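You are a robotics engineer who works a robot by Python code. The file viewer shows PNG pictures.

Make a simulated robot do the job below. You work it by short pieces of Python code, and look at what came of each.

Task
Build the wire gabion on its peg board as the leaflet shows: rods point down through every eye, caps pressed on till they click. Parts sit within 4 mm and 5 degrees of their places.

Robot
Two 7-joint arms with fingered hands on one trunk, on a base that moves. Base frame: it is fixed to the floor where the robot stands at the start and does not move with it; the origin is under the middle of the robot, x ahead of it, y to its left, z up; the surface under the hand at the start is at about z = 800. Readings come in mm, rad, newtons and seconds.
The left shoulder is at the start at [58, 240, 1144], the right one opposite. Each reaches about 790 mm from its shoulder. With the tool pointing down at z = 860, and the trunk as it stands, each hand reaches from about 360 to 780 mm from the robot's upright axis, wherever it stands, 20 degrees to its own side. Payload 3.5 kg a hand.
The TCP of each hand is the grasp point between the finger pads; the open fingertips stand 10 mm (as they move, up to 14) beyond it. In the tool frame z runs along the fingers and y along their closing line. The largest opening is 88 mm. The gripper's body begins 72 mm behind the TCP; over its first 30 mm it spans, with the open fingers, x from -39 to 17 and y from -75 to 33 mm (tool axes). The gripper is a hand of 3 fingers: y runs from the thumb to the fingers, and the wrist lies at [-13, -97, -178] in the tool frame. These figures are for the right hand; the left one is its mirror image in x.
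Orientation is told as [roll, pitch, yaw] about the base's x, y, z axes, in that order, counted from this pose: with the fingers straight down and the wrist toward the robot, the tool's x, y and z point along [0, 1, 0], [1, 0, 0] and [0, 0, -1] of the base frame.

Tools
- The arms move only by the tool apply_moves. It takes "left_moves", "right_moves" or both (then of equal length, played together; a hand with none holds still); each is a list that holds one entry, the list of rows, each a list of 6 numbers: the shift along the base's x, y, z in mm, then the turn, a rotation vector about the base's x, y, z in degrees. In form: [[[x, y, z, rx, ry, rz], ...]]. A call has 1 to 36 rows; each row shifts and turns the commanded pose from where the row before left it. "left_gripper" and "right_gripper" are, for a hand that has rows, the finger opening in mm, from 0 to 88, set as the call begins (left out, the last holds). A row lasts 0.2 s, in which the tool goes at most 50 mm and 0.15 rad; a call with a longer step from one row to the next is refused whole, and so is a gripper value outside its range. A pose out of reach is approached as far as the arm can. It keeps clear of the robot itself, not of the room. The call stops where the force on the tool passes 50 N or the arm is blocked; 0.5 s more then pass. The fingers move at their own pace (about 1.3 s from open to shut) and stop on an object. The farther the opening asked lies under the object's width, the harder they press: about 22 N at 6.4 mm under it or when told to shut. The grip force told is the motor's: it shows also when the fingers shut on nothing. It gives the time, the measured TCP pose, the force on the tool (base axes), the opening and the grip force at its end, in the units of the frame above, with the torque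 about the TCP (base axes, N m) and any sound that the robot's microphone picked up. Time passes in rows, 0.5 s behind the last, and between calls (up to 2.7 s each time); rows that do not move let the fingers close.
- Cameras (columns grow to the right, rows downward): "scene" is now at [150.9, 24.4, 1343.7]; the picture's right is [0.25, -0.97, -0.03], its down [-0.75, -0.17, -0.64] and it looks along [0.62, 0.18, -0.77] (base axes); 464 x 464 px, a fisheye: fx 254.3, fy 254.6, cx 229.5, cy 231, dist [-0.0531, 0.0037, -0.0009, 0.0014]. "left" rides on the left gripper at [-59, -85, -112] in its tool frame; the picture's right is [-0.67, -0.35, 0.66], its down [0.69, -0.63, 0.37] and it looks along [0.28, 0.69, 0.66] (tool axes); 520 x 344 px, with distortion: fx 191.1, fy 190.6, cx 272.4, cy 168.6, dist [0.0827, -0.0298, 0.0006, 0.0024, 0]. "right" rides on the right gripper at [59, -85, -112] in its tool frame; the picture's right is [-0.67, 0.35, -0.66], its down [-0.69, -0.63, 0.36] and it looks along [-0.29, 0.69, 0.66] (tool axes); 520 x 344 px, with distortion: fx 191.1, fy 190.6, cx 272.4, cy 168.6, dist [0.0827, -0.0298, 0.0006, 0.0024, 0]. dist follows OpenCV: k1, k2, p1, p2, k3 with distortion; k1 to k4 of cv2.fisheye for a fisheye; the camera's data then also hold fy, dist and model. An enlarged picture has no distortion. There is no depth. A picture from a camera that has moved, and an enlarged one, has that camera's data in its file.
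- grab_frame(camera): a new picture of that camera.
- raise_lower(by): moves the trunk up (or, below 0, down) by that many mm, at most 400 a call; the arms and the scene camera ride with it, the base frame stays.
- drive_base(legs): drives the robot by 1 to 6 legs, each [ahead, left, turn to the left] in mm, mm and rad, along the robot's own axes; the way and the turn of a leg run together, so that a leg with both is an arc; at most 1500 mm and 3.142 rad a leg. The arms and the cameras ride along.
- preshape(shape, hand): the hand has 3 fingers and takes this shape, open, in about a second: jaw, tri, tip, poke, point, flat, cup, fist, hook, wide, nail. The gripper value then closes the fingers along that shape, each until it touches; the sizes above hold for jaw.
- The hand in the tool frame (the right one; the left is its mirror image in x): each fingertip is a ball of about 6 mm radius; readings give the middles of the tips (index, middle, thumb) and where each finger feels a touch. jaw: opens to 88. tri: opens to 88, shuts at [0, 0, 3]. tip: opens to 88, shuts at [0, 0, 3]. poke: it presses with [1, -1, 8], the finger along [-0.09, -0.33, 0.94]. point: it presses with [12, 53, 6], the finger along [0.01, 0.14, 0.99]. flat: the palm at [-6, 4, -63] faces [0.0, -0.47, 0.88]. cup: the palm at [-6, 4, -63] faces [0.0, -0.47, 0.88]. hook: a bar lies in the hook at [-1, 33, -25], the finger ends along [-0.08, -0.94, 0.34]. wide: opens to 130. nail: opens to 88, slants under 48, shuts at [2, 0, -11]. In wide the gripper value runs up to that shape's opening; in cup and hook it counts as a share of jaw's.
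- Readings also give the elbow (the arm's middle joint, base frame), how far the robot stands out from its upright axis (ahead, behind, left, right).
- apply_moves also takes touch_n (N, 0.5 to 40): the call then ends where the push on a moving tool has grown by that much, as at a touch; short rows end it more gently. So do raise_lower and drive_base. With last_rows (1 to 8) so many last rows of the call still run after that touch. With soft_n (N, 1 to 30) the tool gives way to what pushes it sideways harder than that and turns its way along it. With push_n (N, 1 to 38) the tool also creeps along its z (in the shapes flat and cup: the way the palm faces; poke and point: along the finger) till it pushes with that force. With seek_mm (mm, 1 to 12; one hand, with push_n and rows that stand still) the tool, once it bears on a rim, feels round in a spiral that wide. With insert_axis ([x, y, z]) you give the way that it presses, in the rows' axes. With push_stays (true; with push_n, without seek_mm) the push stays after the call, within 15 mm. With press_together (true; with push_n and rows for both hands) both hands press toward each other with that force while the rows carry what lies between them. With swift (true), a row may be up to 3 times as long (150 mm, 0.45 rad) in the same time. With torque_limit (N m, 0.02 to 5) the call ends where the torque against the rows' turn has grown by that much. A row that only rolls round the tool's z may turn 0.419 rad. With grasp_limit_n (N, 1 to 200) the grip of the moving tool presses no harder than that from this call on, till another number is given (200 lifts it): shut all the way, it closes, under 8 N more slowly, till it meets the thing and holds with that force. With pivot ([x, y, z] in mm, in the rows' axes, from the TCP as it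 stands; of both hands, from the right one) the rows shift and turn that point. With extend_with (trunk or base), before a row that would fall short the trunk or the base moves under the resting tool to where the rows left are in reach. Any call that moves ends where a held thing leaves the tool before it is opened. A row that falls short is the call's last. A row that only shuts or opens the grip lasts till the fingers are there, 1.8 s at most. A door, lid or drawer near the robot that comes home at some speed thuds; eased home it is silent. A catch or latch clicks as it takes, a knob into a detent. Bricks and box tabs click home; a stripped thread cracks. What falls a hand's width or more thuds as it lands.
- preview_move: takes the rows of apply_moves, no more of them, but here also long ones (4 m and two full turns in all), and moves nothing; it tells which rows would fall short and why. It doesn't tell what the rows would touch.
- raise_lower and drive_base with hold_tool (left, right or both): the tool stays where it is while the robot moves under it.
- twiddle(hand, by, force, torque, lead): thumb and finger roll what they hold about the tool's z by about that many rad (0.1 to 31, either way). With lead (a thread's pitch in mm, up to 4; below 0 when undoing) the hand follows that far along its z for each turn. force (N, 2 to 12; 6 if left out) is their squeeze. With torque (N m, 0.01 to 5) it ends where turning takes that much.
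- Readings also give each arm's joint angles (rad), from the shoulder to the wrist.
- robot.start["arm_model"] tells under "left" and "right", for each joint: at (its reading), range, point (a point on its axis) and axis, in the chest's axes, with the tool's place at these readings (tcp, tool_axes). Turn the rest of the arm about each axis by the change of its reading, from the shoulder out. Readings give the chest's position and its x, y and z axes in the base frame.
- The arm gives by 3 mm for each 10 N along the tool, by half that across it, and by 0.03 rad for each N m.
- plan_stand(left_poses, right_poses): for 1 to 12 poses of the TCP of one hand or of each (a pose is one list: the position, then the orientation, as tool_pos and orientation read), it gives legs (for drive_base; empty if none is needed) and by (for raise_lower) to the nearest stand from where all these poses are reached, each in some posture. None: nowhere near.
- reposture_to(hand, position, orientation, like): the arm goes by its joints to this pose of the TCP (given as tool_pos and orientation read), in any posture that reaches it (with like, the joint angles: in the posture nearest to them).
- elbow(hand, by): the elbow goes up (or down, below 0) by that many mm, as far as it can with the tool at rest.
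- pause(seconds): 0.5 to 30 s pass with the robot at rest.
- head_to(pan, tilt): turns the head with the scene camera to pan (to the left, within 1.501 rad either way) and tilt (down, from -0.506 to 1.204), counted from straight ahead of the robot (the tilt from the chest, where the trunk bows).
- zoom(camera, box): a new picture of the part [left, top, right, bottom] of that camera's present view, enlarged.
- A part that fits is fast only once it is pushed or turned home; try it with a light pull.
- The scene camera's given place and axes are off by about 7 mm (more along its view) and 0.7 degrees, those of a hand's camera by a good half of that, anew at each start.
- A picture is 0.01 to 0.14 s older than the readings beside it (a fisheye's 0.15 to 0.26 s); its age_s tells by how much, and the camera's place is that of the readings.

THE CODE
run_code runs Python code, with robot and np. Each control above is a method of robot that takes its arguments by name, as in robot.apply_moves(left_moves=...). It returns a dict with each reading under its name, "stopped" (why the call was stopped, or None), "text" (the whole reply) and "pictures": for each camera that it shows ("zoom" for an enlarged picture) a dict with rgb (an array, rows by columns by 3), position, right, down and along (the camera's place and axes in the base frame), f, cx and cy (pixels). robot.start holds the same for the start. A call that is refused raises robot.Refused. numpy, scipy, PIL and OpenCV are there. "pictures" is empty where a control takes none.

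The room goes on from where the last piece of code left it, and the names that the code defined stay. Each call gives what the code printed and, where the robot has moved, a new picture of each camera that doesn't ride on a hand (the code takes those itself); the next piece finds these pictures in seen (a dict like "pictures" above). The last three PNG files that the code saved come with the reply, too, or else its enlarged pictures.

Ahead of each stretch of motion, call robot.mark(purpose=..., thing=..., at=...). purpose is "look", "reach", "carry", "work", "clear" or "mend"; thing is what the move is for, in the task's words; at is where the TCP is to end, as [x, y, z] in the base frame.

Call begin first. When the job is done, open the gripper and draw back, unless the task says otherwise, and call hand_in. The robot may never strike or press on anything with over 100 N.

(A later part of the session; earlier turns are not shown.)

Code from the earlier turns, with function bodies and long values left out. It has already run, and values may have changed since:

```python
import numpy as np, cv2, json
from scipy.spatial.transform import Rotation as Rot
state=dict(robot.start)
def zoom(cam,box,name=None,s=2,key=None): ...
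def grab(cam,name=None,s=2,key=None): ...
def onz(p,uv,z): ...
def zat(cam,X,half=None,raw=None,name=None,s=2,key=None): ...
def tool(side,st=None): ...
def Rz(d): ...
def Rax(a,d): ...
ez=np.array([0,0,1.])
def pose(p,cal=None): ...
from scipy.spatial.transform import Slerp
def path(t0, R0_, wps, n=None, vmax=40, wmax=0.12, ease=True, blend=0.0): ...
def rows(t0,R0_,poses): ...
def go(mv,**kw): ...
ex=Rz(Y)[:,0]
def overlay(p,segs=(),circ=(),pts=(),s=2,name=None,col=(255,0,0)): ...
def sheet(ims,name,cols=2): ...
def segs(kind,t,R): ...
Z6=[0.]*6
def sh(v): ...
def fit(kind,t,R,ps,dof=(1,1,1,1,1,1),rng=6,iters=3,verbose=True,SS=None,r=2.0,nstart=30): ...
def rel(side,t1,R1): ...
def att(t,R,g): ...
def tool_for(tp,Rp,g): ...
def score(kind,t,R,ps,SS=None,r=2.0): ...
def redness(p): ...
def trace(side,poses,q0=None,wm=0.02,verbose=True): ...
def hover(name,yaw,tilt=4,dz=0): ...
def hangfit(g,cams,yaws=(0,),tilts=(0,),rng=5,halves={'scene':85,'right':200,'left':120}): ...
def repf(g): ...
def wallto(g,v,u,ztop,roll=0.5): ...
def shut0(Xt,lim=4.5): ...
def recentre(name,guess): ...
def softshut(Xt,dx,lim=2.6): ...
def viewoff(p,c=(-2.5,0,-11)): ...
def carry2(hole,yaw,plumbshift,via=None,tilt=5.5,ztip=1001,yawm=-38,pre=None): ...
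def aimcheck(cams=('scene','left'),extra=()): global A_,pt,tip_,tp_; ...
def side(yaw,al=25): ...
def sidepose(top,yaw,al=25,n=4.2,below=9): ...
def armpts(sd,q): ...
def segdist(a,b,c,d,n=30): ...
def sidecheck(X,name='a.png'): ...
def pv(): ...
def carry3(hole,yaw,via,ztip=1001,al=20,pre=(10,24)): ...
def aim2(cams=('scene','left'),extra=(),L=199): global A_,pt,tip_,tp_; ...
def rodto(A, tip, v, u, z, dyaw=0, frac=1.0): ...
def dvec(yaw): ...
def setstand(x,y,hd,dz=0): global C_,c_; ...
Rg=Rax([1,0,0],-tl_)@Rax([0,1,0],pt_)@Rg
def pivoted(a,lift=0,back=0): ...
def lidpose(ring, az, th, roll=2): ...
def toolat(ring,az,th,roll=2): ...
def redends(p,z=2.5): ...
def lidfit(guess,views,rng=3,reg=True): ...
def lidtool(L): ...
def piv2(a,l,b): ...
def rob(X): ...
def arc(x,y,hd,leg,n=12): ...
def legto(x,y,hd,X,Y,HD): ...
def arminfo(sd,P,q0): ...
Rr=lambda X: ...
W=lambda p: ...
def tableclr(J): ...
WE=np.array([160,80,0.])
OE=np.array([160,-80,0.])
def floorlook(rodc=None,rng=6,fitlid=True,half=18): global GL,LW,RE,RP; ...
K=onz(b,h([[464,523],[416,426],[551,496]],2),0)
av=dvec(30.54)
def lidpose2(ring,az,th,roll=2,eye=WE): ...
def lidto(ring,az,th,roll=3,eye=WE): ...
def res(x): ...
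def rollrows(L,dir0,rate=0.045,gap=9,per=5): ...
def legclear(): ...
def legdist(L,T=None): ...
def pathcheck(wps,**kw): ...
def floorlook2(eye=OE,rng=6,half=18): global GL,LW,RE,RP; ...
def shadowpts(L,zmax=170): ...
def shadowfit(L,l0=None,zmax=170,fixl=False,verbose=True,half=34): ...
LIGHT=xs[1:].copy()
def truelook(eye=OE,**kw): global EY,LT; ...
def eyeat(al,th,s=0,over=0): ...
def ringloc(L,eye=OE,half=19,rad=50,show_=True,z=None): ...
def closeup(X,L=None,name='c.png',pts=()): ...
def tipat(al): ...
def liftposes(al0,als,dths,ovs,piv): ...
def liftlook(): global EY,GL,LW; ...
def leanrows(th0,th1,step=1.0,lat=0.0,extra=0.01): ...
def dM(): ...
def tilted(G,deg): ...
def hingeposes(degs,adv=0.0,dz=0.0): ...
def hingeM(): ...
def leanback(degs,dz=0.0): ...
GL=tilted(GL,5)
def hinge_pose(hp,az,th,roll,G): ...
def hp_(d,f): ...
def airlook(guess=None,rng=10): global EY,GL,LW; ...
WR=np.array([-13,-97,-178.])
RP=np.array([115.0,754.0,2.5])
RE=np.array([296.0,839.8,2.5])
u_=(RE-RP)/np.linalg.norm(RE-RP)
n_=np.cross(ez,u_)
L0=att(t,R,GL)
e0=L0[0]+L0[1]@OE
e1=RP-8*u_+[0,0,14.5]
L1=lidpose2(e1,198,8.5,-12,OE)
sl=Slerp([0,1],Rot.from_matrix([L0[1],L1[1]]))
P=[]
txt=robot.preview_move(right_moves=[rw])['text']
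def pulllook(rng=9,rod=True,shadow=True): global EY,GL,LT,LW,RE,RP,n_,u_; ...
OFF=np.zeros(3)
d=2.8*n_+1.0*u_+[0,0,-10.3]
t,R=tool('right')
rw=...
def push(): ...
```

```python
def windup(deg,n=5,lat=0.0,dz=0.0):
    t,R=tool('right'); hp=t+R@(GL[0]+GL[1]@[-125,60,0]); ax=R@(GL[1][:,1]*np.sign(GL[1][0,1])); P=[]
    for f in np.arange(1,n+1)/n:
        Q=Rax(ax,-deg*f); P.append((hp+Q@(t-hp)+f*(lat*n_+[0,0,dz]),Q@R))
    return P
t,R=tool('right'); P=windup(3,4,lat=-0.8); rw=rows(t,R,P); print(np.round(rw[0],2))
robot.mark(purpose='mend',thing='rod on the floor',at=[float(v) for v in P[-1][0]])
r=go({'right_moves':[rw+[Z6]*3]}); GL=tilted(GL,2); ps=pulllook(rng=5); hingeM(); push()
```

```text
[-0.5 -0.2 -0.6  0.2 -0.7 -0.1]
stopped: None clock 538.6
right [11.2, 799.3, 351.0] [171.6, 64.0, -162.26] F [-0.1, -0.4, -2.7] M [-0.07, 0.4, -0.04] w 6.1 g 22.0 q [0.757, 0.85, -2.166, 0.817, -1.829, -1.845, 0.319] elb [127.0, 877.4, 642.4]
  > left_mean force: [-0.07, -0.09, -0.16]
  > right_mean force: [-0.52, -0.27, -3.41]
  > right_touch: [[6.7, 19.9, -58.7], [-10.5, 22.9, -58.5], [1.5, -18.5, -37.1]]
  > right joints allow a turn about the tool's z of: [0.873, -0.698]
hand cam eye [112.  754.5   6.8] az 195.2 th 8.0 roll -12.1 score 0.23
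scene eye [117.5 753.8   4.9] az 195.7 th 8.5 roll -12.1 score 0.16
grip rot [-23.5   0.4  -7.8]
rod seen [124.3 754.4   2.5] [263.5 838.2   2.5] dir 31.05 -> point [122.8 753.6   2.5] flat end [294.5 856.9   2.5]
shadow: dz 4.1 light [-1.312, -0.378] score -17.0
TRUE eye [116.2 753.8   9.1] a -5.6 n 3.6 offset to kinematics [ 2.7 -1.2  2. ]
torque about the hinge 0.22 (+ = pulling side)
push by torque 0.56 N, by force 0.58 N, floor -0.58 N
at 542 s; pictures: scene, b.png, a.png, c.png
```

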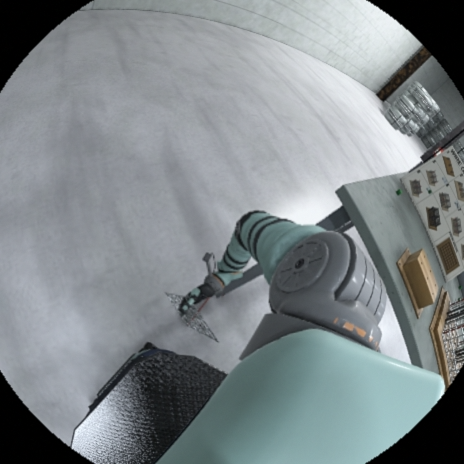

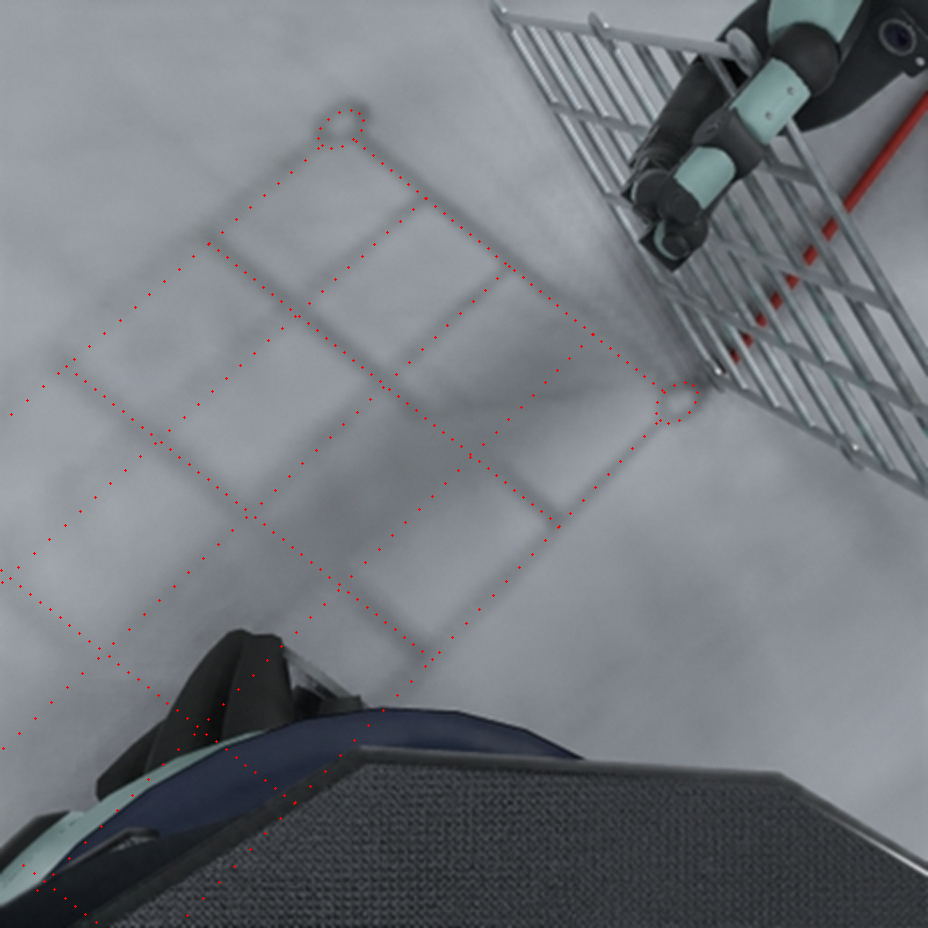

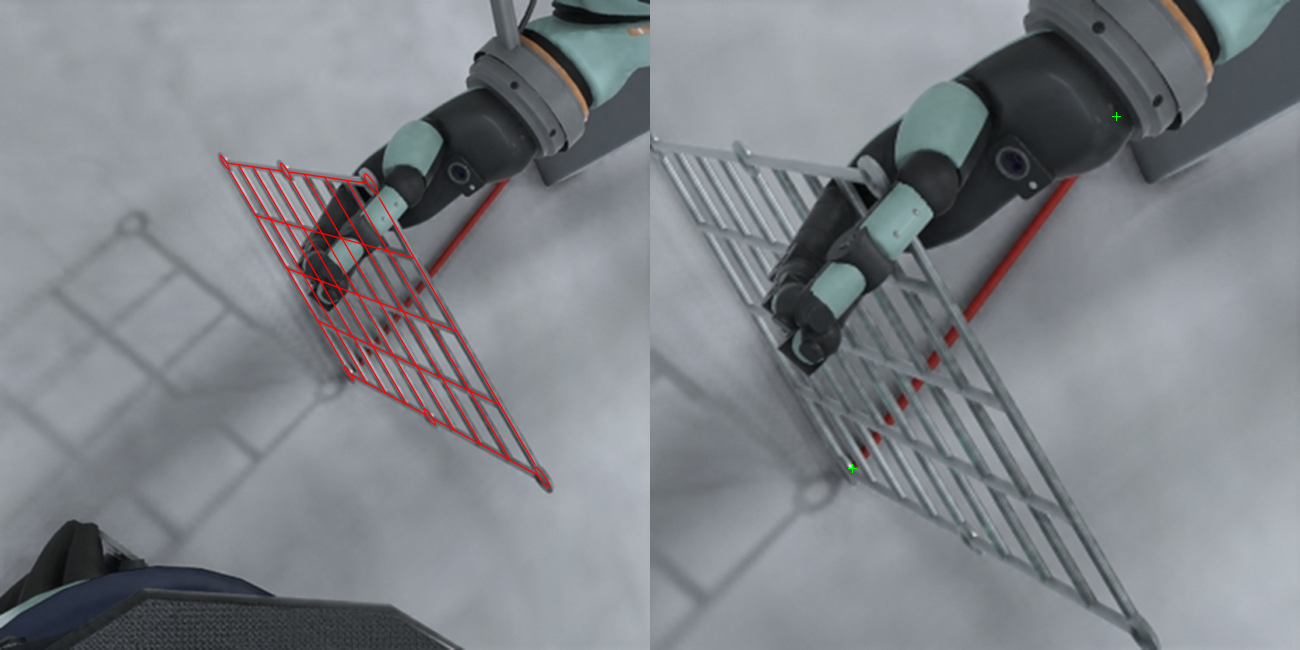

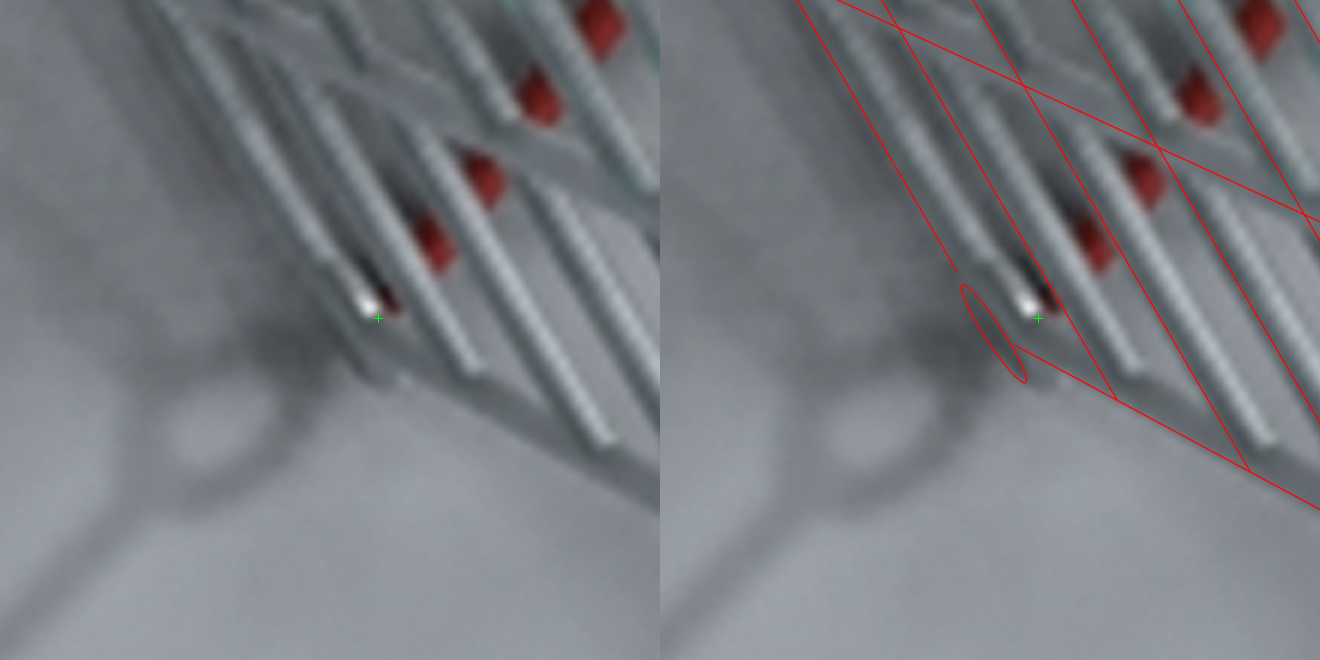

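```python
t,R=tool('right'); P=windup(-3,3); P=[(T[0]-u_*6*(i+1)/3*0.7,T[1]) for i,T in enumerate(P)]; P.append((P[-1][0]-4*u_+[0,0,1],P[-1][1]))
robot.mark(purpose='mend',thing='rod on the floor',at=[float(v) for v in P[-1][0]])
r=go({'right_moves':[rows(t,R,P)+[Z6]]}); GL=tilted(GL,-2.5); ps=pulllook(rng=6)
zat('left',RE,half=40,name='c.png')
```

```text
stopped: None clock 542.8
right [6.0, 794.9, 353.6] [171.37, 60.96, -161.75] F [0.2, 0.7, -2.2] M [0.02, 0.15, 0.01] w 5.9 g 21.9 q [0.737, 0.815, -2.136, 0.761, -1.822, -1.916, 0.372] elb [120.9, 870.0, 631.7]
  > right_touch: [[7.0, 19.3, -59.2], [-9.9, 21.2, -58.8], [0.8, -17.4, -35.9]]
  > right joints allow a turn about the tool's z of: [0.873, -0.698]
hand cam eye [109.8 752.2   7.9] az 198.6 th 7.9 roll -11.9 score 0.22
scene eye [107.8 749.9   6. ] az 198.0 th 7.5 roll -11.9 score 0.17
grip rot [-26.   -2.3  -6.4]
rod seen [125.6 754.6   2.5] [253.  832.5   2.5] dir 31.46 -> point [123.5 753.3   2.5] flat end [294.4 857.8   2.5]
shadow: dz 3.3 light [-1.323, -0.381] score -17.3
TRUE eye [106.8 749.8   9.2] a -16.1 n 5.8 offset to kinematics [-1.5 -1.5  1.5]
at 543 s; pictures: scene, b.png, a.png, c.png
```

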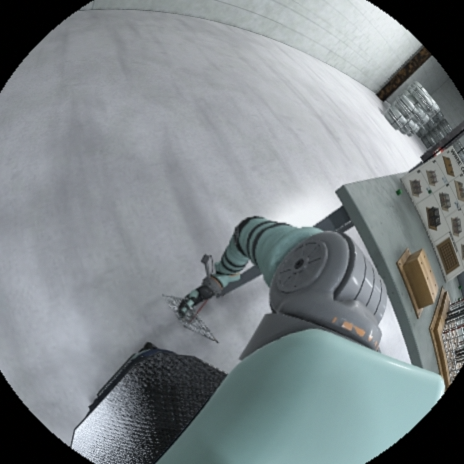

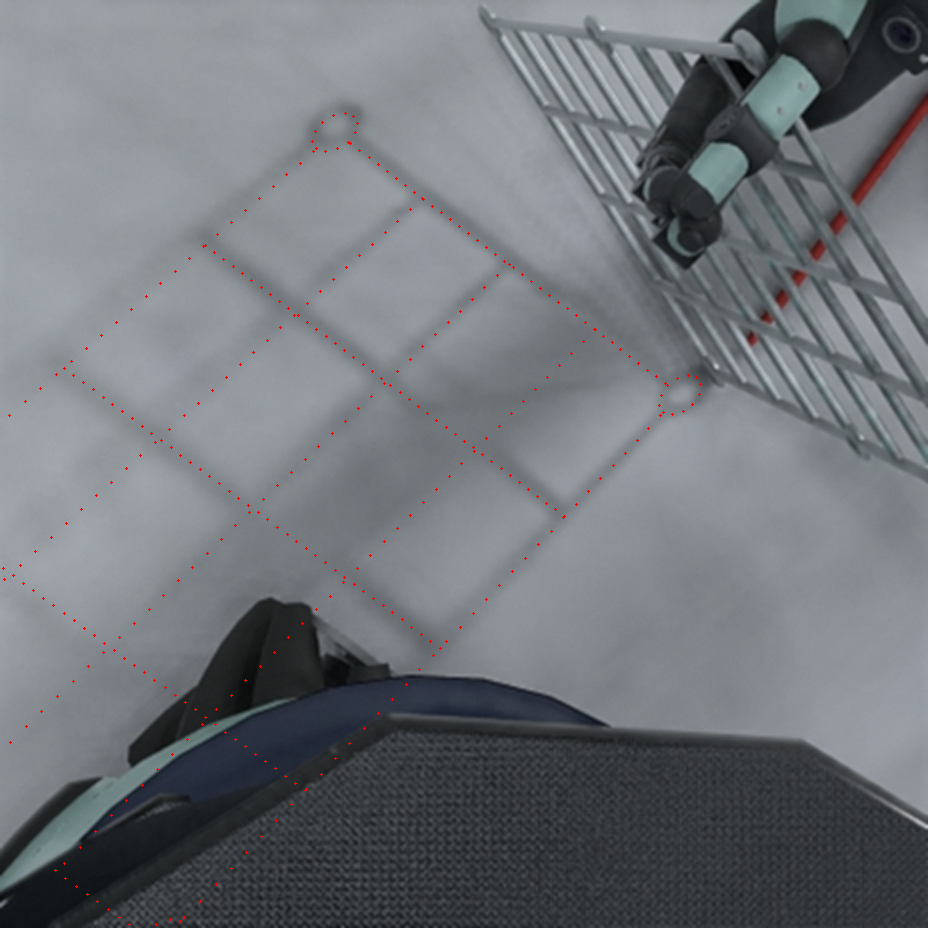

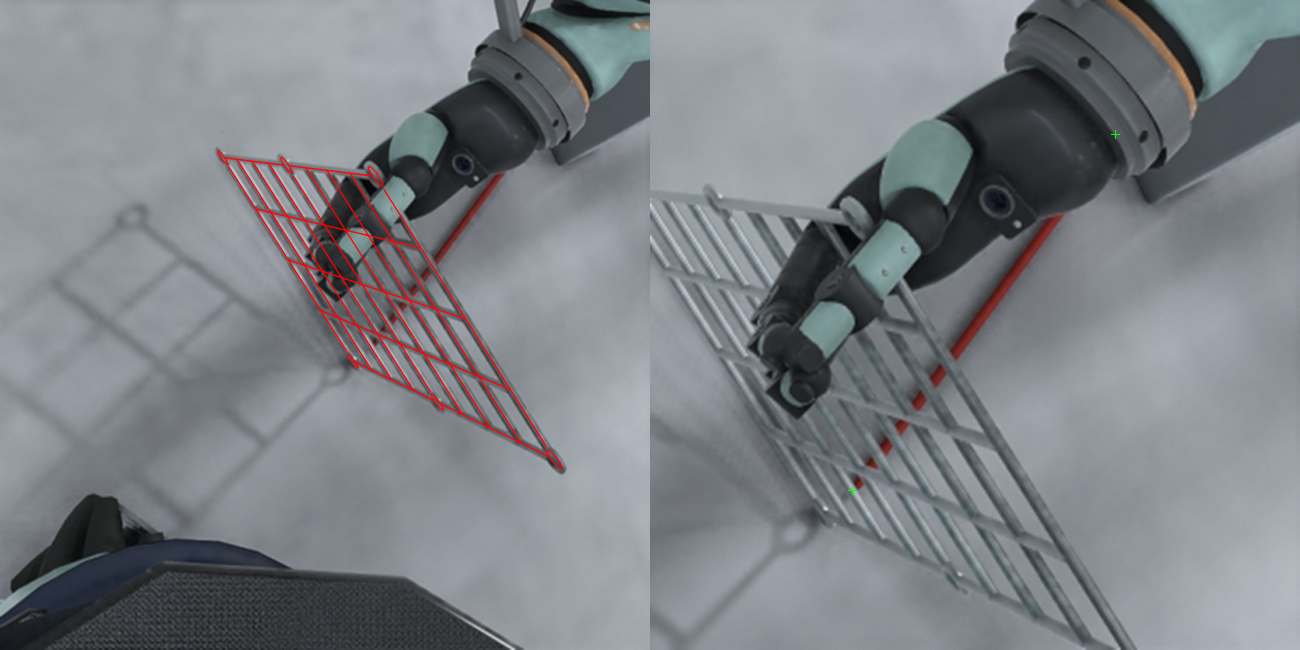

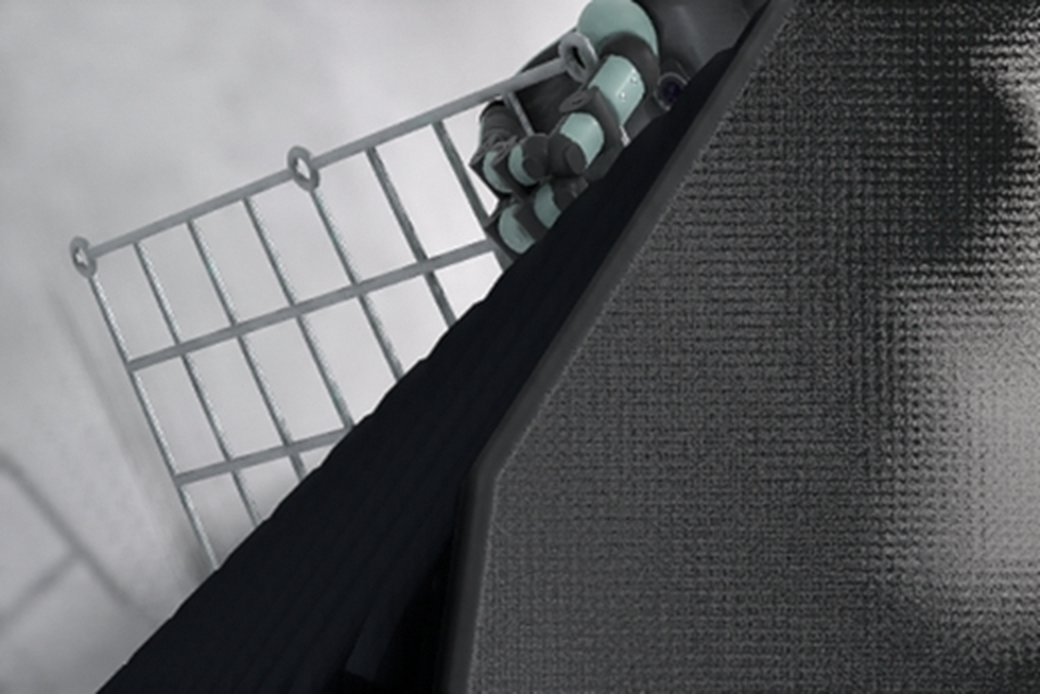

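```python
FE=RE*[1,1,0]; print(RP,FE)
def report(T,q0,e):
    q=trace('right',[T],q0=q0,verbose=False)[0]; J,tt,_=armpts('right',q); L=att(*T,GL); cam=pose(grab('scene'))[1]
    S=np.linspace(e,cam,400); hand=np.array([T[0]+T[1]@x for x in np.linspace([0,0,8],[-5,-5,-70],10)]+[T[0]+T[1]@x for x in np.linspace([-10,-15,-80],[-13,-97,-178],12)]); rad=np.r_[np.full(10,20),np.linspace(30,55,12)]
    arm=np.linspace(J[3],J[5],15); sc=min((np.linalg.norm(S[:,None]-hand[None],axis=2)-rad).min(),np.linalg.norm(S[:,None]-arm[None],axis=2).min()-50)
    X=rob(np.vstack(segs('flat',*L))); i=np.argmin(np.maximum(X[:,0]-230,-X[:,1]-230)); d=(cam-e)/np.linalg.norm(cam-e)
    print('   q',q.round(2).tolist(),'err %.1f'%np.linalg.norm(tt-T[0]),'wrist',J[5].round(0),'wrist-leg %.0f'%min(np.linalg.norm((J[5]-k)[:2]) for k in K),'lid-leg',legdist(L,T),'sight %.0f'%sc,'view %.0f'%np.degrees(np.arcsin(d@L[1][:,2])),'base',X[i].round(0)); return q
q=np.array(state['right_joint angles'])
for th,roll in[(12,-20),(22,-20),(28,-18)]:
    print('turning',th,roll); qq=q
    for dr,az in[(31.5,145),(18,132),(4,120)]:
        e=FE-dvec(dr)*191-dvec(dr+90)*4+[0,0,7.3]; T=lidto(e,az,th,roll,OE)
        qq=trace('right',path(*tool('right'),[T],n=6),verbose=False)[-1]; report(T,qq,e)
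for th,roll in[(25,10),(25,13),(28,12)]:
    print('lift WE',th,roll); e=FE-dvec(4)*203+[0,0,7.2]; T=lidto(e,184,th,roll,WE); qq=trace('right',path(*tool('right'),[T],n=6),verbose=False)[-1]; report(T,qq,e)
```

```text
[123.5 753.3   2.5] [294.4 857.8   0. ]
turning 12 -20
   q [0.33, 0.89, -1.61, 0.98, -1.41, -1.82, 0.13] err 0.0 wrist [231. 735. 368.] wrist-leg 113 lid-leg 89 sight 71 view -3 base [ 142. -242.  302.]
   q [0.36, 0.91, -1.54, 1.07, -1.24, -1.77, 0.11] err 0.0 wrist [205. 754. 368.] wrist-leg 119 lid-leg 89 sight 84 view 2 base [ 216. -250.  302.]
   q [0.38, 0.93, -1.48, 1.1, -1.09, -1.71, 0.1] err 0.0 wrist [185. 782. 368.] wrist-leg 124 lid-leg 93 sight 95 view 7 base [ 285. -282.  295.]
turning 22 -20
   q [0.49, 0.96, -1.7, 1.2, -1.39, -1.48, -0.1] err 0.0 wrist [179. 772. 378.] wrist-leg 133 lid-leg 97 sight 60 view 7 base [ 188. -220.  287.]
   q [0.52, 0.98, -1.63, 1.21, -1.21, -1.46, -0.07] err 0.0 wrist [162. 802. 378.] wrist-leg 141 lid-leg 97 sight 79 view 11 base [ 257. -259.  255.]
   q [0.55, 1.0, -1.57, 1.18, -1.05, -1.42, -0.03] err 0.0 wrist [153. 837. 378.] wrist-leg 146 lid-leg 101 sight 92 view 17 base [ 308. -307.  216.]
turning 28 -18
   q [0.58, 0.97, -1.73, 1.22, -1.37, -1.29, -0.13] err 0.0 wrist [154. 803. 377.] wrist-leg 148 lid-leg 98 sight 68 view 13 base [ 219. -218.  273.]
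   q [0.61, 0.99, -1.67, 1.19, -1.2, -1.28, -0.06] err 0.0 wrist [145. 838. 377.] wrist-leg 154 lid-leg 99 sight 89 view 17 base [ 274. -274.  221.]
   q [0.64, 1.0, -1.62, 1.12, -1.06, -1.23, 0.01] err 0.0 wrist [144. 876. 377.] wrist-leg 154 lid-leg 103 sight 103 view 23 base [ 324. -319.  197.]
lift WE 25 10
   q [0.81, 0.81, -1.93, 0.9, -1.93, -1.32, 0.63] err 0.0 wrist [112. 889. 345.] wrist-leg 187 lid-leg 205 sight 20 view 8 base [ 201. -202.  321.]
lift WE 25 13
   q [0.82, 0.79, -1.93, 0.83, -1.93, -1.37, 0.75] err 0.0 wrist [112. 905. 343.] wrist-leg 190 lid-leg 205 sight 35 view 8 base [ 216. -210.  321.]
lift WE 28 12
   q [0.85, 0.8, -1.95, 0.9, -1.93, -1.24, 0.65] err 0.0 wrist [ 95. 898. 345.] wrist-leg 206 lid-leg 204 sight 29 view 11 base [ 207. -208.  278.]
at 543 s; pictures: none, as the robot has not moved
```

```python
def lidmove(e1,az,th,roll,eye,prof,up=0):
    t,R=tool('right'); L0=att(t,R,GL); e0=L0[0]+L0[1]@eye; L1=lidpose2(e1,az,th,roll,eye); e1=np.array(e1,float)-OFF
    sl=Slerp([0,1],Rot.from_matrix([L0[1],L1[1]])); P=[]
    for f,h in prof:
        Rl=sl(f).as_matrix(); e=e0+(e1-e0)*f+[0,0,up*h]; P.append(tool_for(e-Rl@eye,Rl,GL))
    return P
OFF[:]=[-1,-1.5,0.7]
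e=RP+9*u_-13*n_+[0,0,10.5]
P=lidmove(e,142,5,-22,OE,[(0,0.4),(0.05,0.9),(0.15,1),(0.27,1),(0.39,1),(0.51,1),(0.63,1),(0.75,1),(0.87,0.8),(0.96,0.4),(1,0)],up=10)
t,R=tool('right'); qq=trace('right',P,verbose=False); report(P[-1],qq[-1],e); print([int(min(np.linalg.norm((T[0]+T[1]@WR-k)[:2]) for k in K)) for T in P],[legdist(att(*T,GL),T) for T in P])
rw=rows(t,R,P); txt=robot.preview_move(right_moves=[rw])['text']; print(txt[:100])
if txt.startswith('every row'):
    robot.mark(purpose='mend',thing='rod on the floor',at=[float(v) for v in P[-1][0]])
    r=go({'right_moves':[rw+[Z6]]}); ps=pulllook(rng=6); zat('scene',FE,half=19,name='c.png')
```

```text
q [0.16, 0.76, -1.4, 0.77, -1.45, -2.07, 0.31] err 0.0 wrist [262. 688. 360.] wrist-leg 141 lid-leg 70 sight 66 view -10 base [ 103. -248.  309.]
[103, 95, 82, 71, 62, 64, 77, 95, 116, 133, 140] [204, 202, 198, 190, 174, 156, 135, 114, 92, 76, 70]
every row is in reach
right fingertips at the last pose, as now bent (base frame): [[93.0, 801.0, 36
stopped: None clock 545.4
right [91.4, 797.3, 368.2] [152.18, 56.78, 126.39] F [0.2, 0.1, -1.9] M [0.1, 0.12, 0.0] w 5.8 g 21.9 q [0.22, 0.763, -1.571, 0.764, -1.257, -2.161, 0.328] elb [191.2, 749.2, 633.9]
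  > right_touch: [[7.1, 20.1, -59.2], [-10.3, 22.7, -59.4], [1.0, -17.0, -34.8]]
  > right joints allow a turn about the tool's z of: [0.873, -0.698]
hand cam eye [139.8 748.5  14. ] az 141.5 th 5.4 roll -22.1 score 0.29
scene eye [143.4 747.1  12.6] az 142.5 th 5.7 roll -22.2 score 0.17
grip rot [-26.3  -1.8  -6.2]
rod seen [123.  752.9   2.5] [279.7 848.7   2.5] dir 31.44 -> point [123.5 753.2   2.5] flat end [294.4 857.7   2.5]
shadow: dz 3.8 light [-1.3, -0.394] score -12.6
TRUE eye [142.1 747.1  16.4] a 12.7 n -14.9 offset to kinematics [ 1.  -1.4  2.4]
at 545 s; pictures: scene, b.png, a.png, c.png
```

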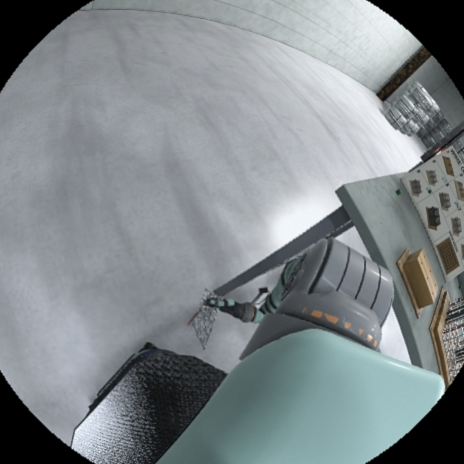

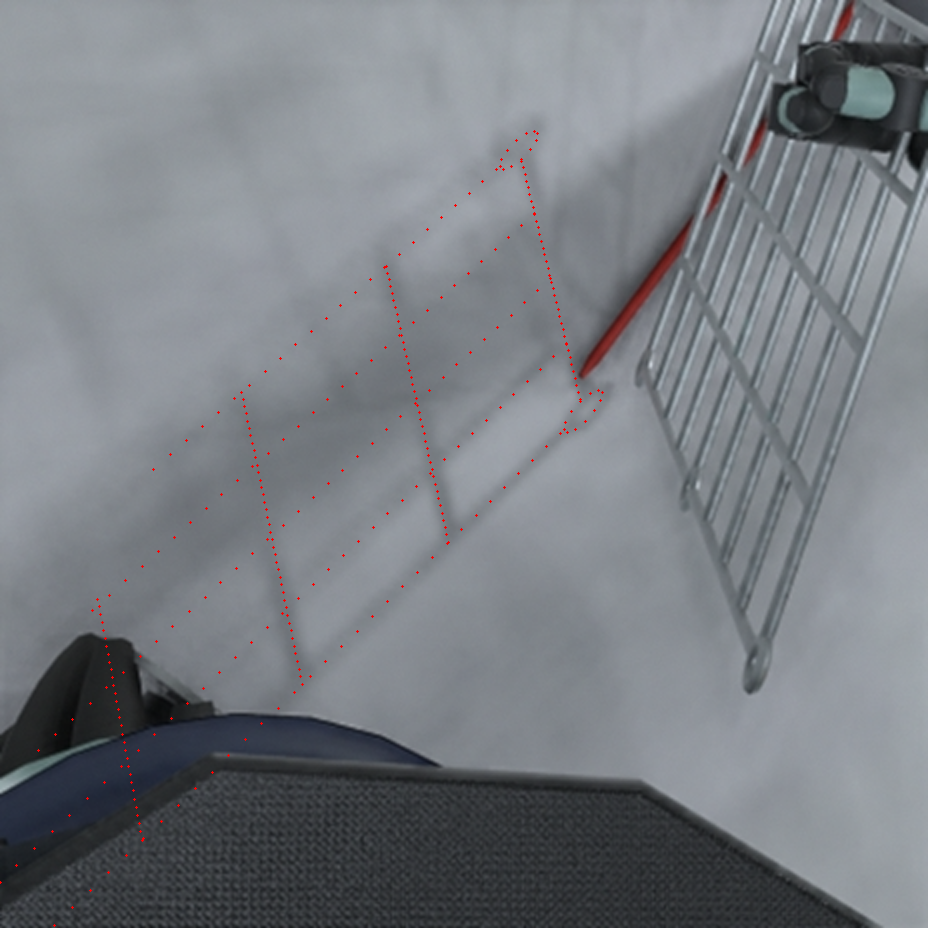

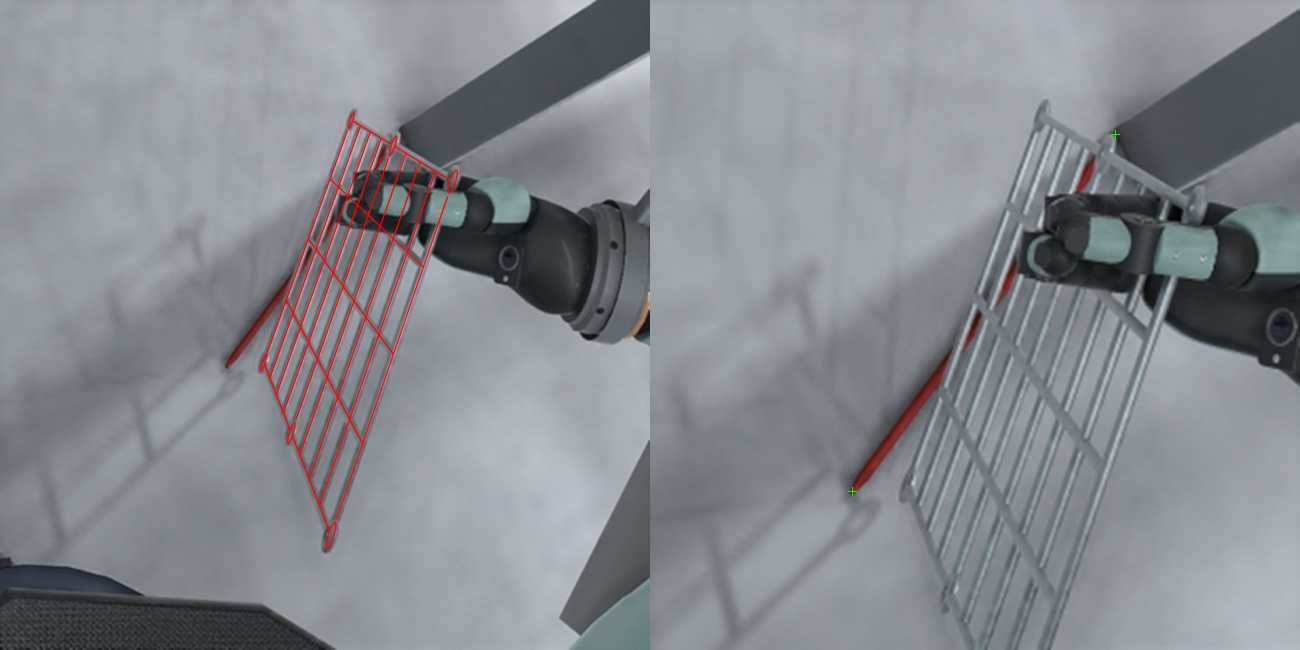

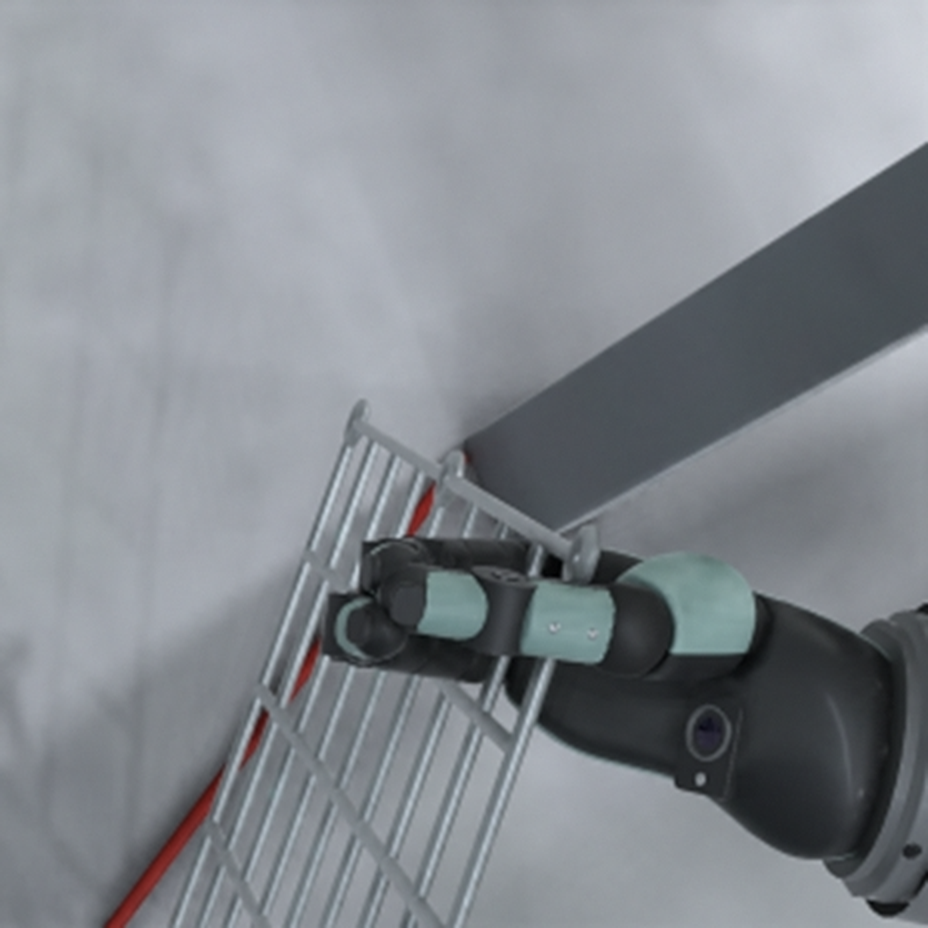

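```python
t,R=tool('right'); d=-7*u_+6*n_+[0,0,-7.4]
rw=[sh(d*[0.3,0.3,0.4]),sh(d*[0.35,0.35,0.4]),sh(d*[0.35,0.35,0.2]),sh(2*n_),sh(3*n_)]
dr=31.4
for k in range(5): rw.append(sh(dvec(dr-0.6+90)*4)); dr-=4/195*57.3
rw+=[Z6,Z6]
robot.mark(purpose='mend',thing='rod on the floor',at=[float(v) for v in t+np.array(rw)[:,:3].sum(0)])
r=go({'right_moves':[rw]}); ps=pulllook(rng=5); zat('scene',FE,half=19,name='c.png')
```

```text
stopped: None clock 547.8
right [72.1, 821.5, 362.4] [152.46, 56.84, 126.51] F [0.0, -1.0, -2.2] M [0.03, 0.12, 0.01] w 5.9 g 22.1 q [0.281, 0.777, -1.592, 0.805, -1.269, -2.082, 0.279] elb [185.6, 767.8, 634.3]
  > left_mean force: [-0.25, 0.2, 0.05]
  > right_mean force: [-0.33, 0.17, -2.41]
  > right_touch: [[7.1, 19.0, -58.7], [-10.8, 22.6, -58.8], [0.7, -16.9, -34.4]]
  > right joints allow a turn about the tool's z of: [0.873, -0.698]
hand cam eye [121.  766.5   7. ] az 141.8 th 6.0 roll -21.7 score 0.27
scene eye [147.1 781.4 -38.5] az 142.1 th 6.0 roll -24.3 score 0.10
grip rot [-26.7  -2.2  -5.8]
rod seen [114.2 768.7   2.5] [293.9 857.2   2.5] dir 26.24 -> point [114.7 768.9   2.5] flat end [294.4 857.5   2.5]
shadow: dz 10.9 light [-1.325, -0.397] score -6.4
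TRUE eye [143.5 781.1 -27.7] a 31.1 n -1.8 offset to kinematics [ 17.5   8.2 -34.1]
at 548 s; pictures: scene, b.png, a.png, c.png
```

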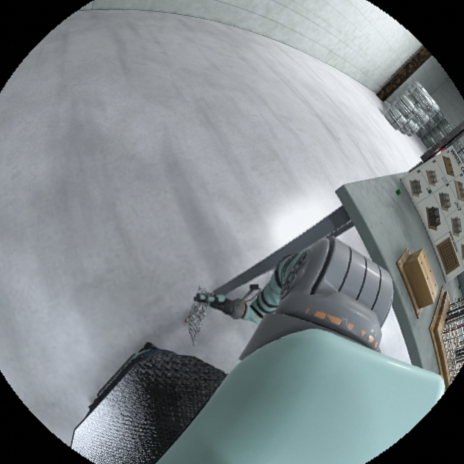

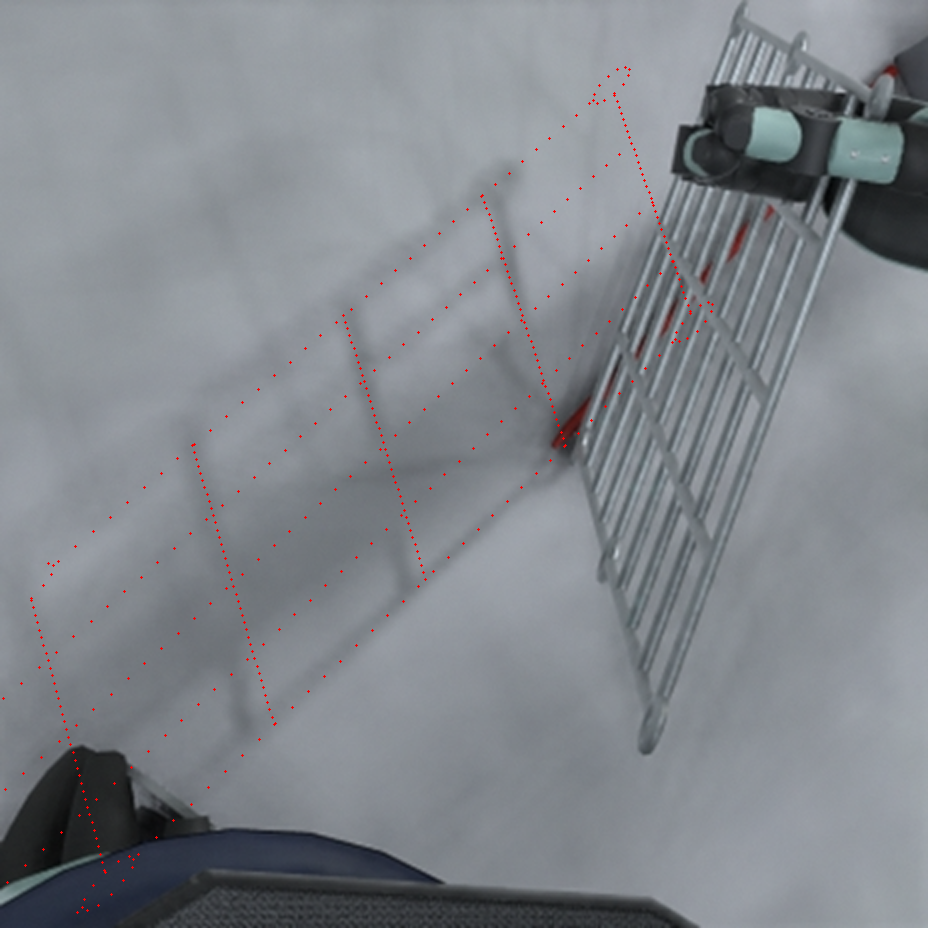

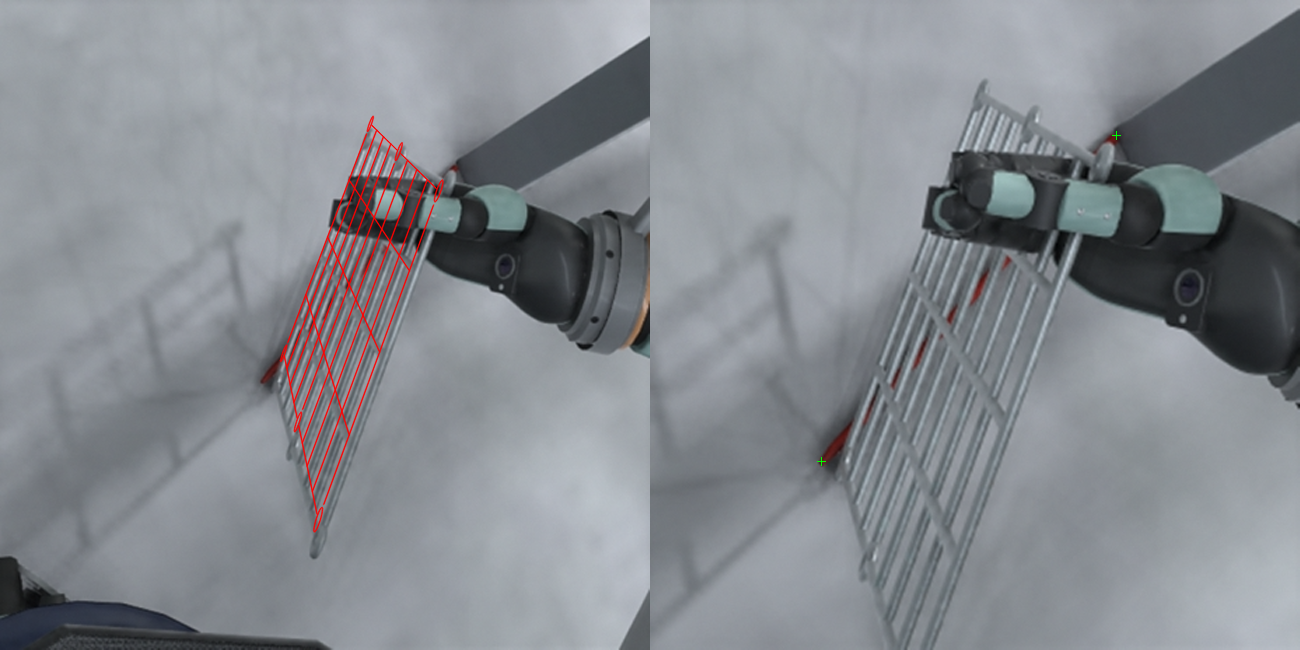

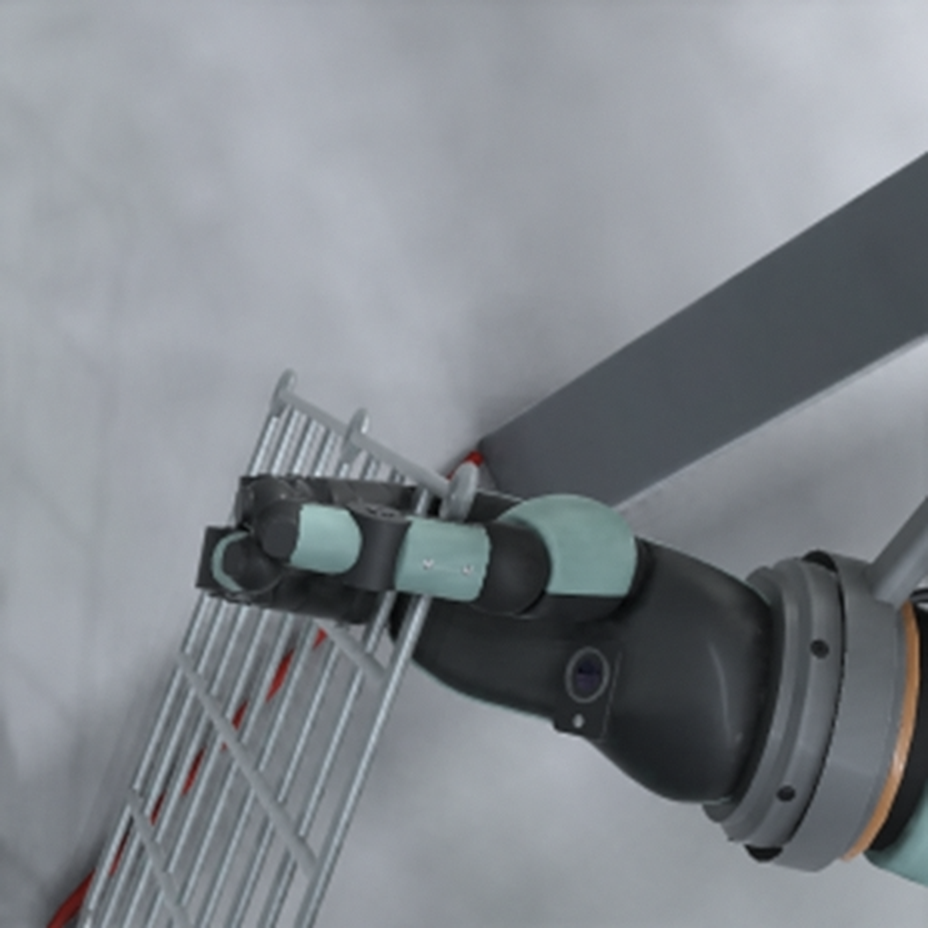

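```python
OFF[:]=[0,-1.4,0.5]
def rodlook(name='a.png'):
    global RP,RE,FE,u_,n_,GL
    t,R=tool('right'); pr=[zoom('right',[250,0,460,140]),zoom('right',[330,0,520,150]),zoom('right',[200,60,440,300])]
    Lk=fit('flat',*att(t,R,GL),pr,rng=3,verbose=False); GL=rel('right',*Lk)
    a=zat('scene',(RP+RE)/2,half=32); m=redness(a)>0.16; yy,xx=np.nonzero(m); X=onz(a,np.c_[xx,yy].astype(float),2.5); c=X.mean(0); u=np.linalg.svd(X-c,full_matrices=False)[2][0]
    for _ in range(3):
        dd=np.abs((X-c)@np.cross(ez,u)); k=dd<max(4,np.percentile(dd,80)); c=X[k].mean(0); u=np.linalg.svd(X[k]-c,full_matrices=False)[2][0]
    u*=np.sign(u@av); s=(X[k]-c)@u; u_=u; n_=np.cross(ez,u); RE=c+u*((np.array([296.0,839.6,2.5])-c)@ex)/(u@ex); RP=RE-200.3*u; FE=RE*[1,1,0]
    e=Lk[0]+Lk[1]@OE+OFF; print('rod seen',c+u*s.min(),c+u*s.max(),'dir %.2f'%np.degrees(np.arctan2(u[1],u[0])),'-> point',RP,'flat end',RE,'eye',e,'a %.1f n %.1f'%((e-RP)@u_,(e-RP)@n_))
    sheet([overlay(a,s=1.4,pts=[RP,RE]),overlay(zat('scene',FE,half=19),s=1.4)],name)
def swing(deg,dz):
    t,R=tool('right'); n=int(np.ceil(abs(deg)/1.5))+1; w=np.r_[0.5,np.ones(n-2),0.5]; fs=np.cumsum(w)/w.sum()
    P=[(FE+Rz(deg*f)@(t-FE)+[0,0,dz*f],Rz(deg*f)@R) for f in fs]
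    cl=min(np.linalg.norm((T[0]+T[1]@WR-k)[:2]) for k in K for T in P); print('wrist-leg %.0f'%cl,'lid-leg',min(legdist(att(*T,GL),T) for T in P)); assert cl>85
    robot.mark(purpose='mend',thing='rod on the floor',at=[float(v) for v in P[-1][0]])
    return go({'right_moves':[rows(t,R,P)+[Z6,Z6]]})
r=swing(-13,-0.6); RP=FE+Rz(-13)@(RP-FE); rodlook()
```

```text
wrist-leg 127 lid-leg 91
stopped: None clock 550.3
right [68.7, 872.7, 360.7] [152.52, 56.84, 113.56] F [0.8, 1.0, 1.0] M [0.04, 0.01, 0.01] w 5.1 g 22.3 q [0.314, 0.817, -1.539, 0.939, -1.117, -2.004, 0.215] elb [188.0, 779.5, 634.5]
  > left_mean force: [-0.26, 0.41, -0.28]
  > right_mean force: [0.32, 0.55, -0.65]
  > right_touch: [[6.8, 18.8, -58.3], [-9.6, 21.9, -59.2], [-0.2, -16.0, -34.0]]
  > right joints allow a turn about the tool's z of: [1.047, -0.873]
rod seen [101.4 804.    2.5] [245.5 843.2   2.5] dir 15.20 -> point [101.2 804.    2.5] flat end [294.5 856.5   2.5] eye [113.1 801.3   7.8] a 10.8 n -5.7
at 550 s; pictures: scene, a.png
```

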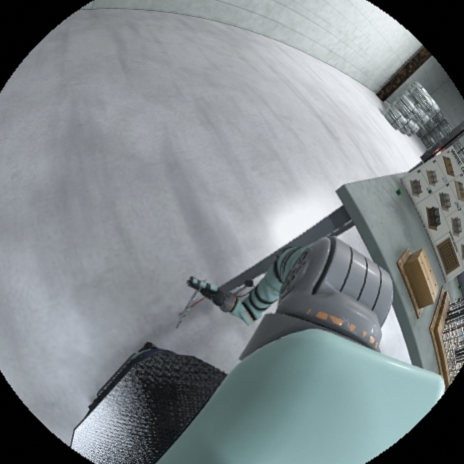

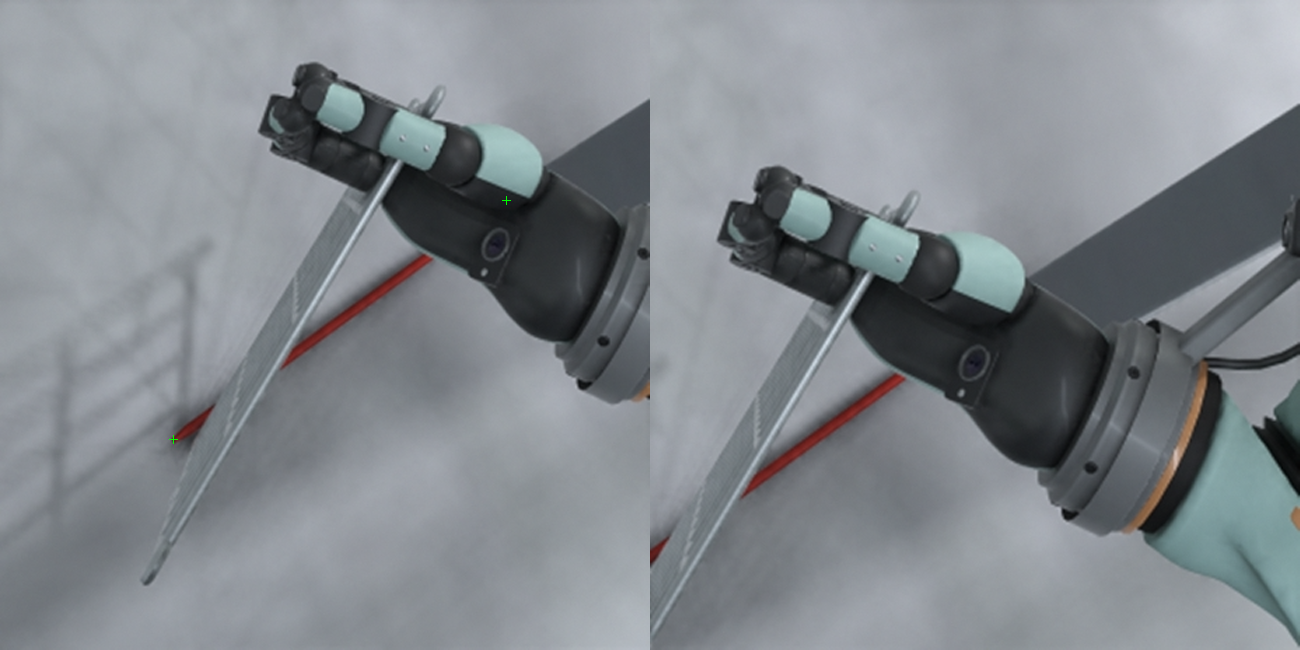

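```python
import inspect
np.set_printoptions(precision=1,suppress=True)
rodlook()
p=grab('scene'); from PIL import Image
Image.fromarray(p['rgb']).resize((928,928)).save('b.png')
```

```text
rod seen [101.1 804.2   2.5] [245.1 843.4   2.5] dir 15.23 -> point [101.2 804.2   2.5] flat end [294.5 856.9   2.5] eye [113.1 801.3   7.8] a 10.8 n -6.0
at 550 s; pictures: a.png, b.png
```

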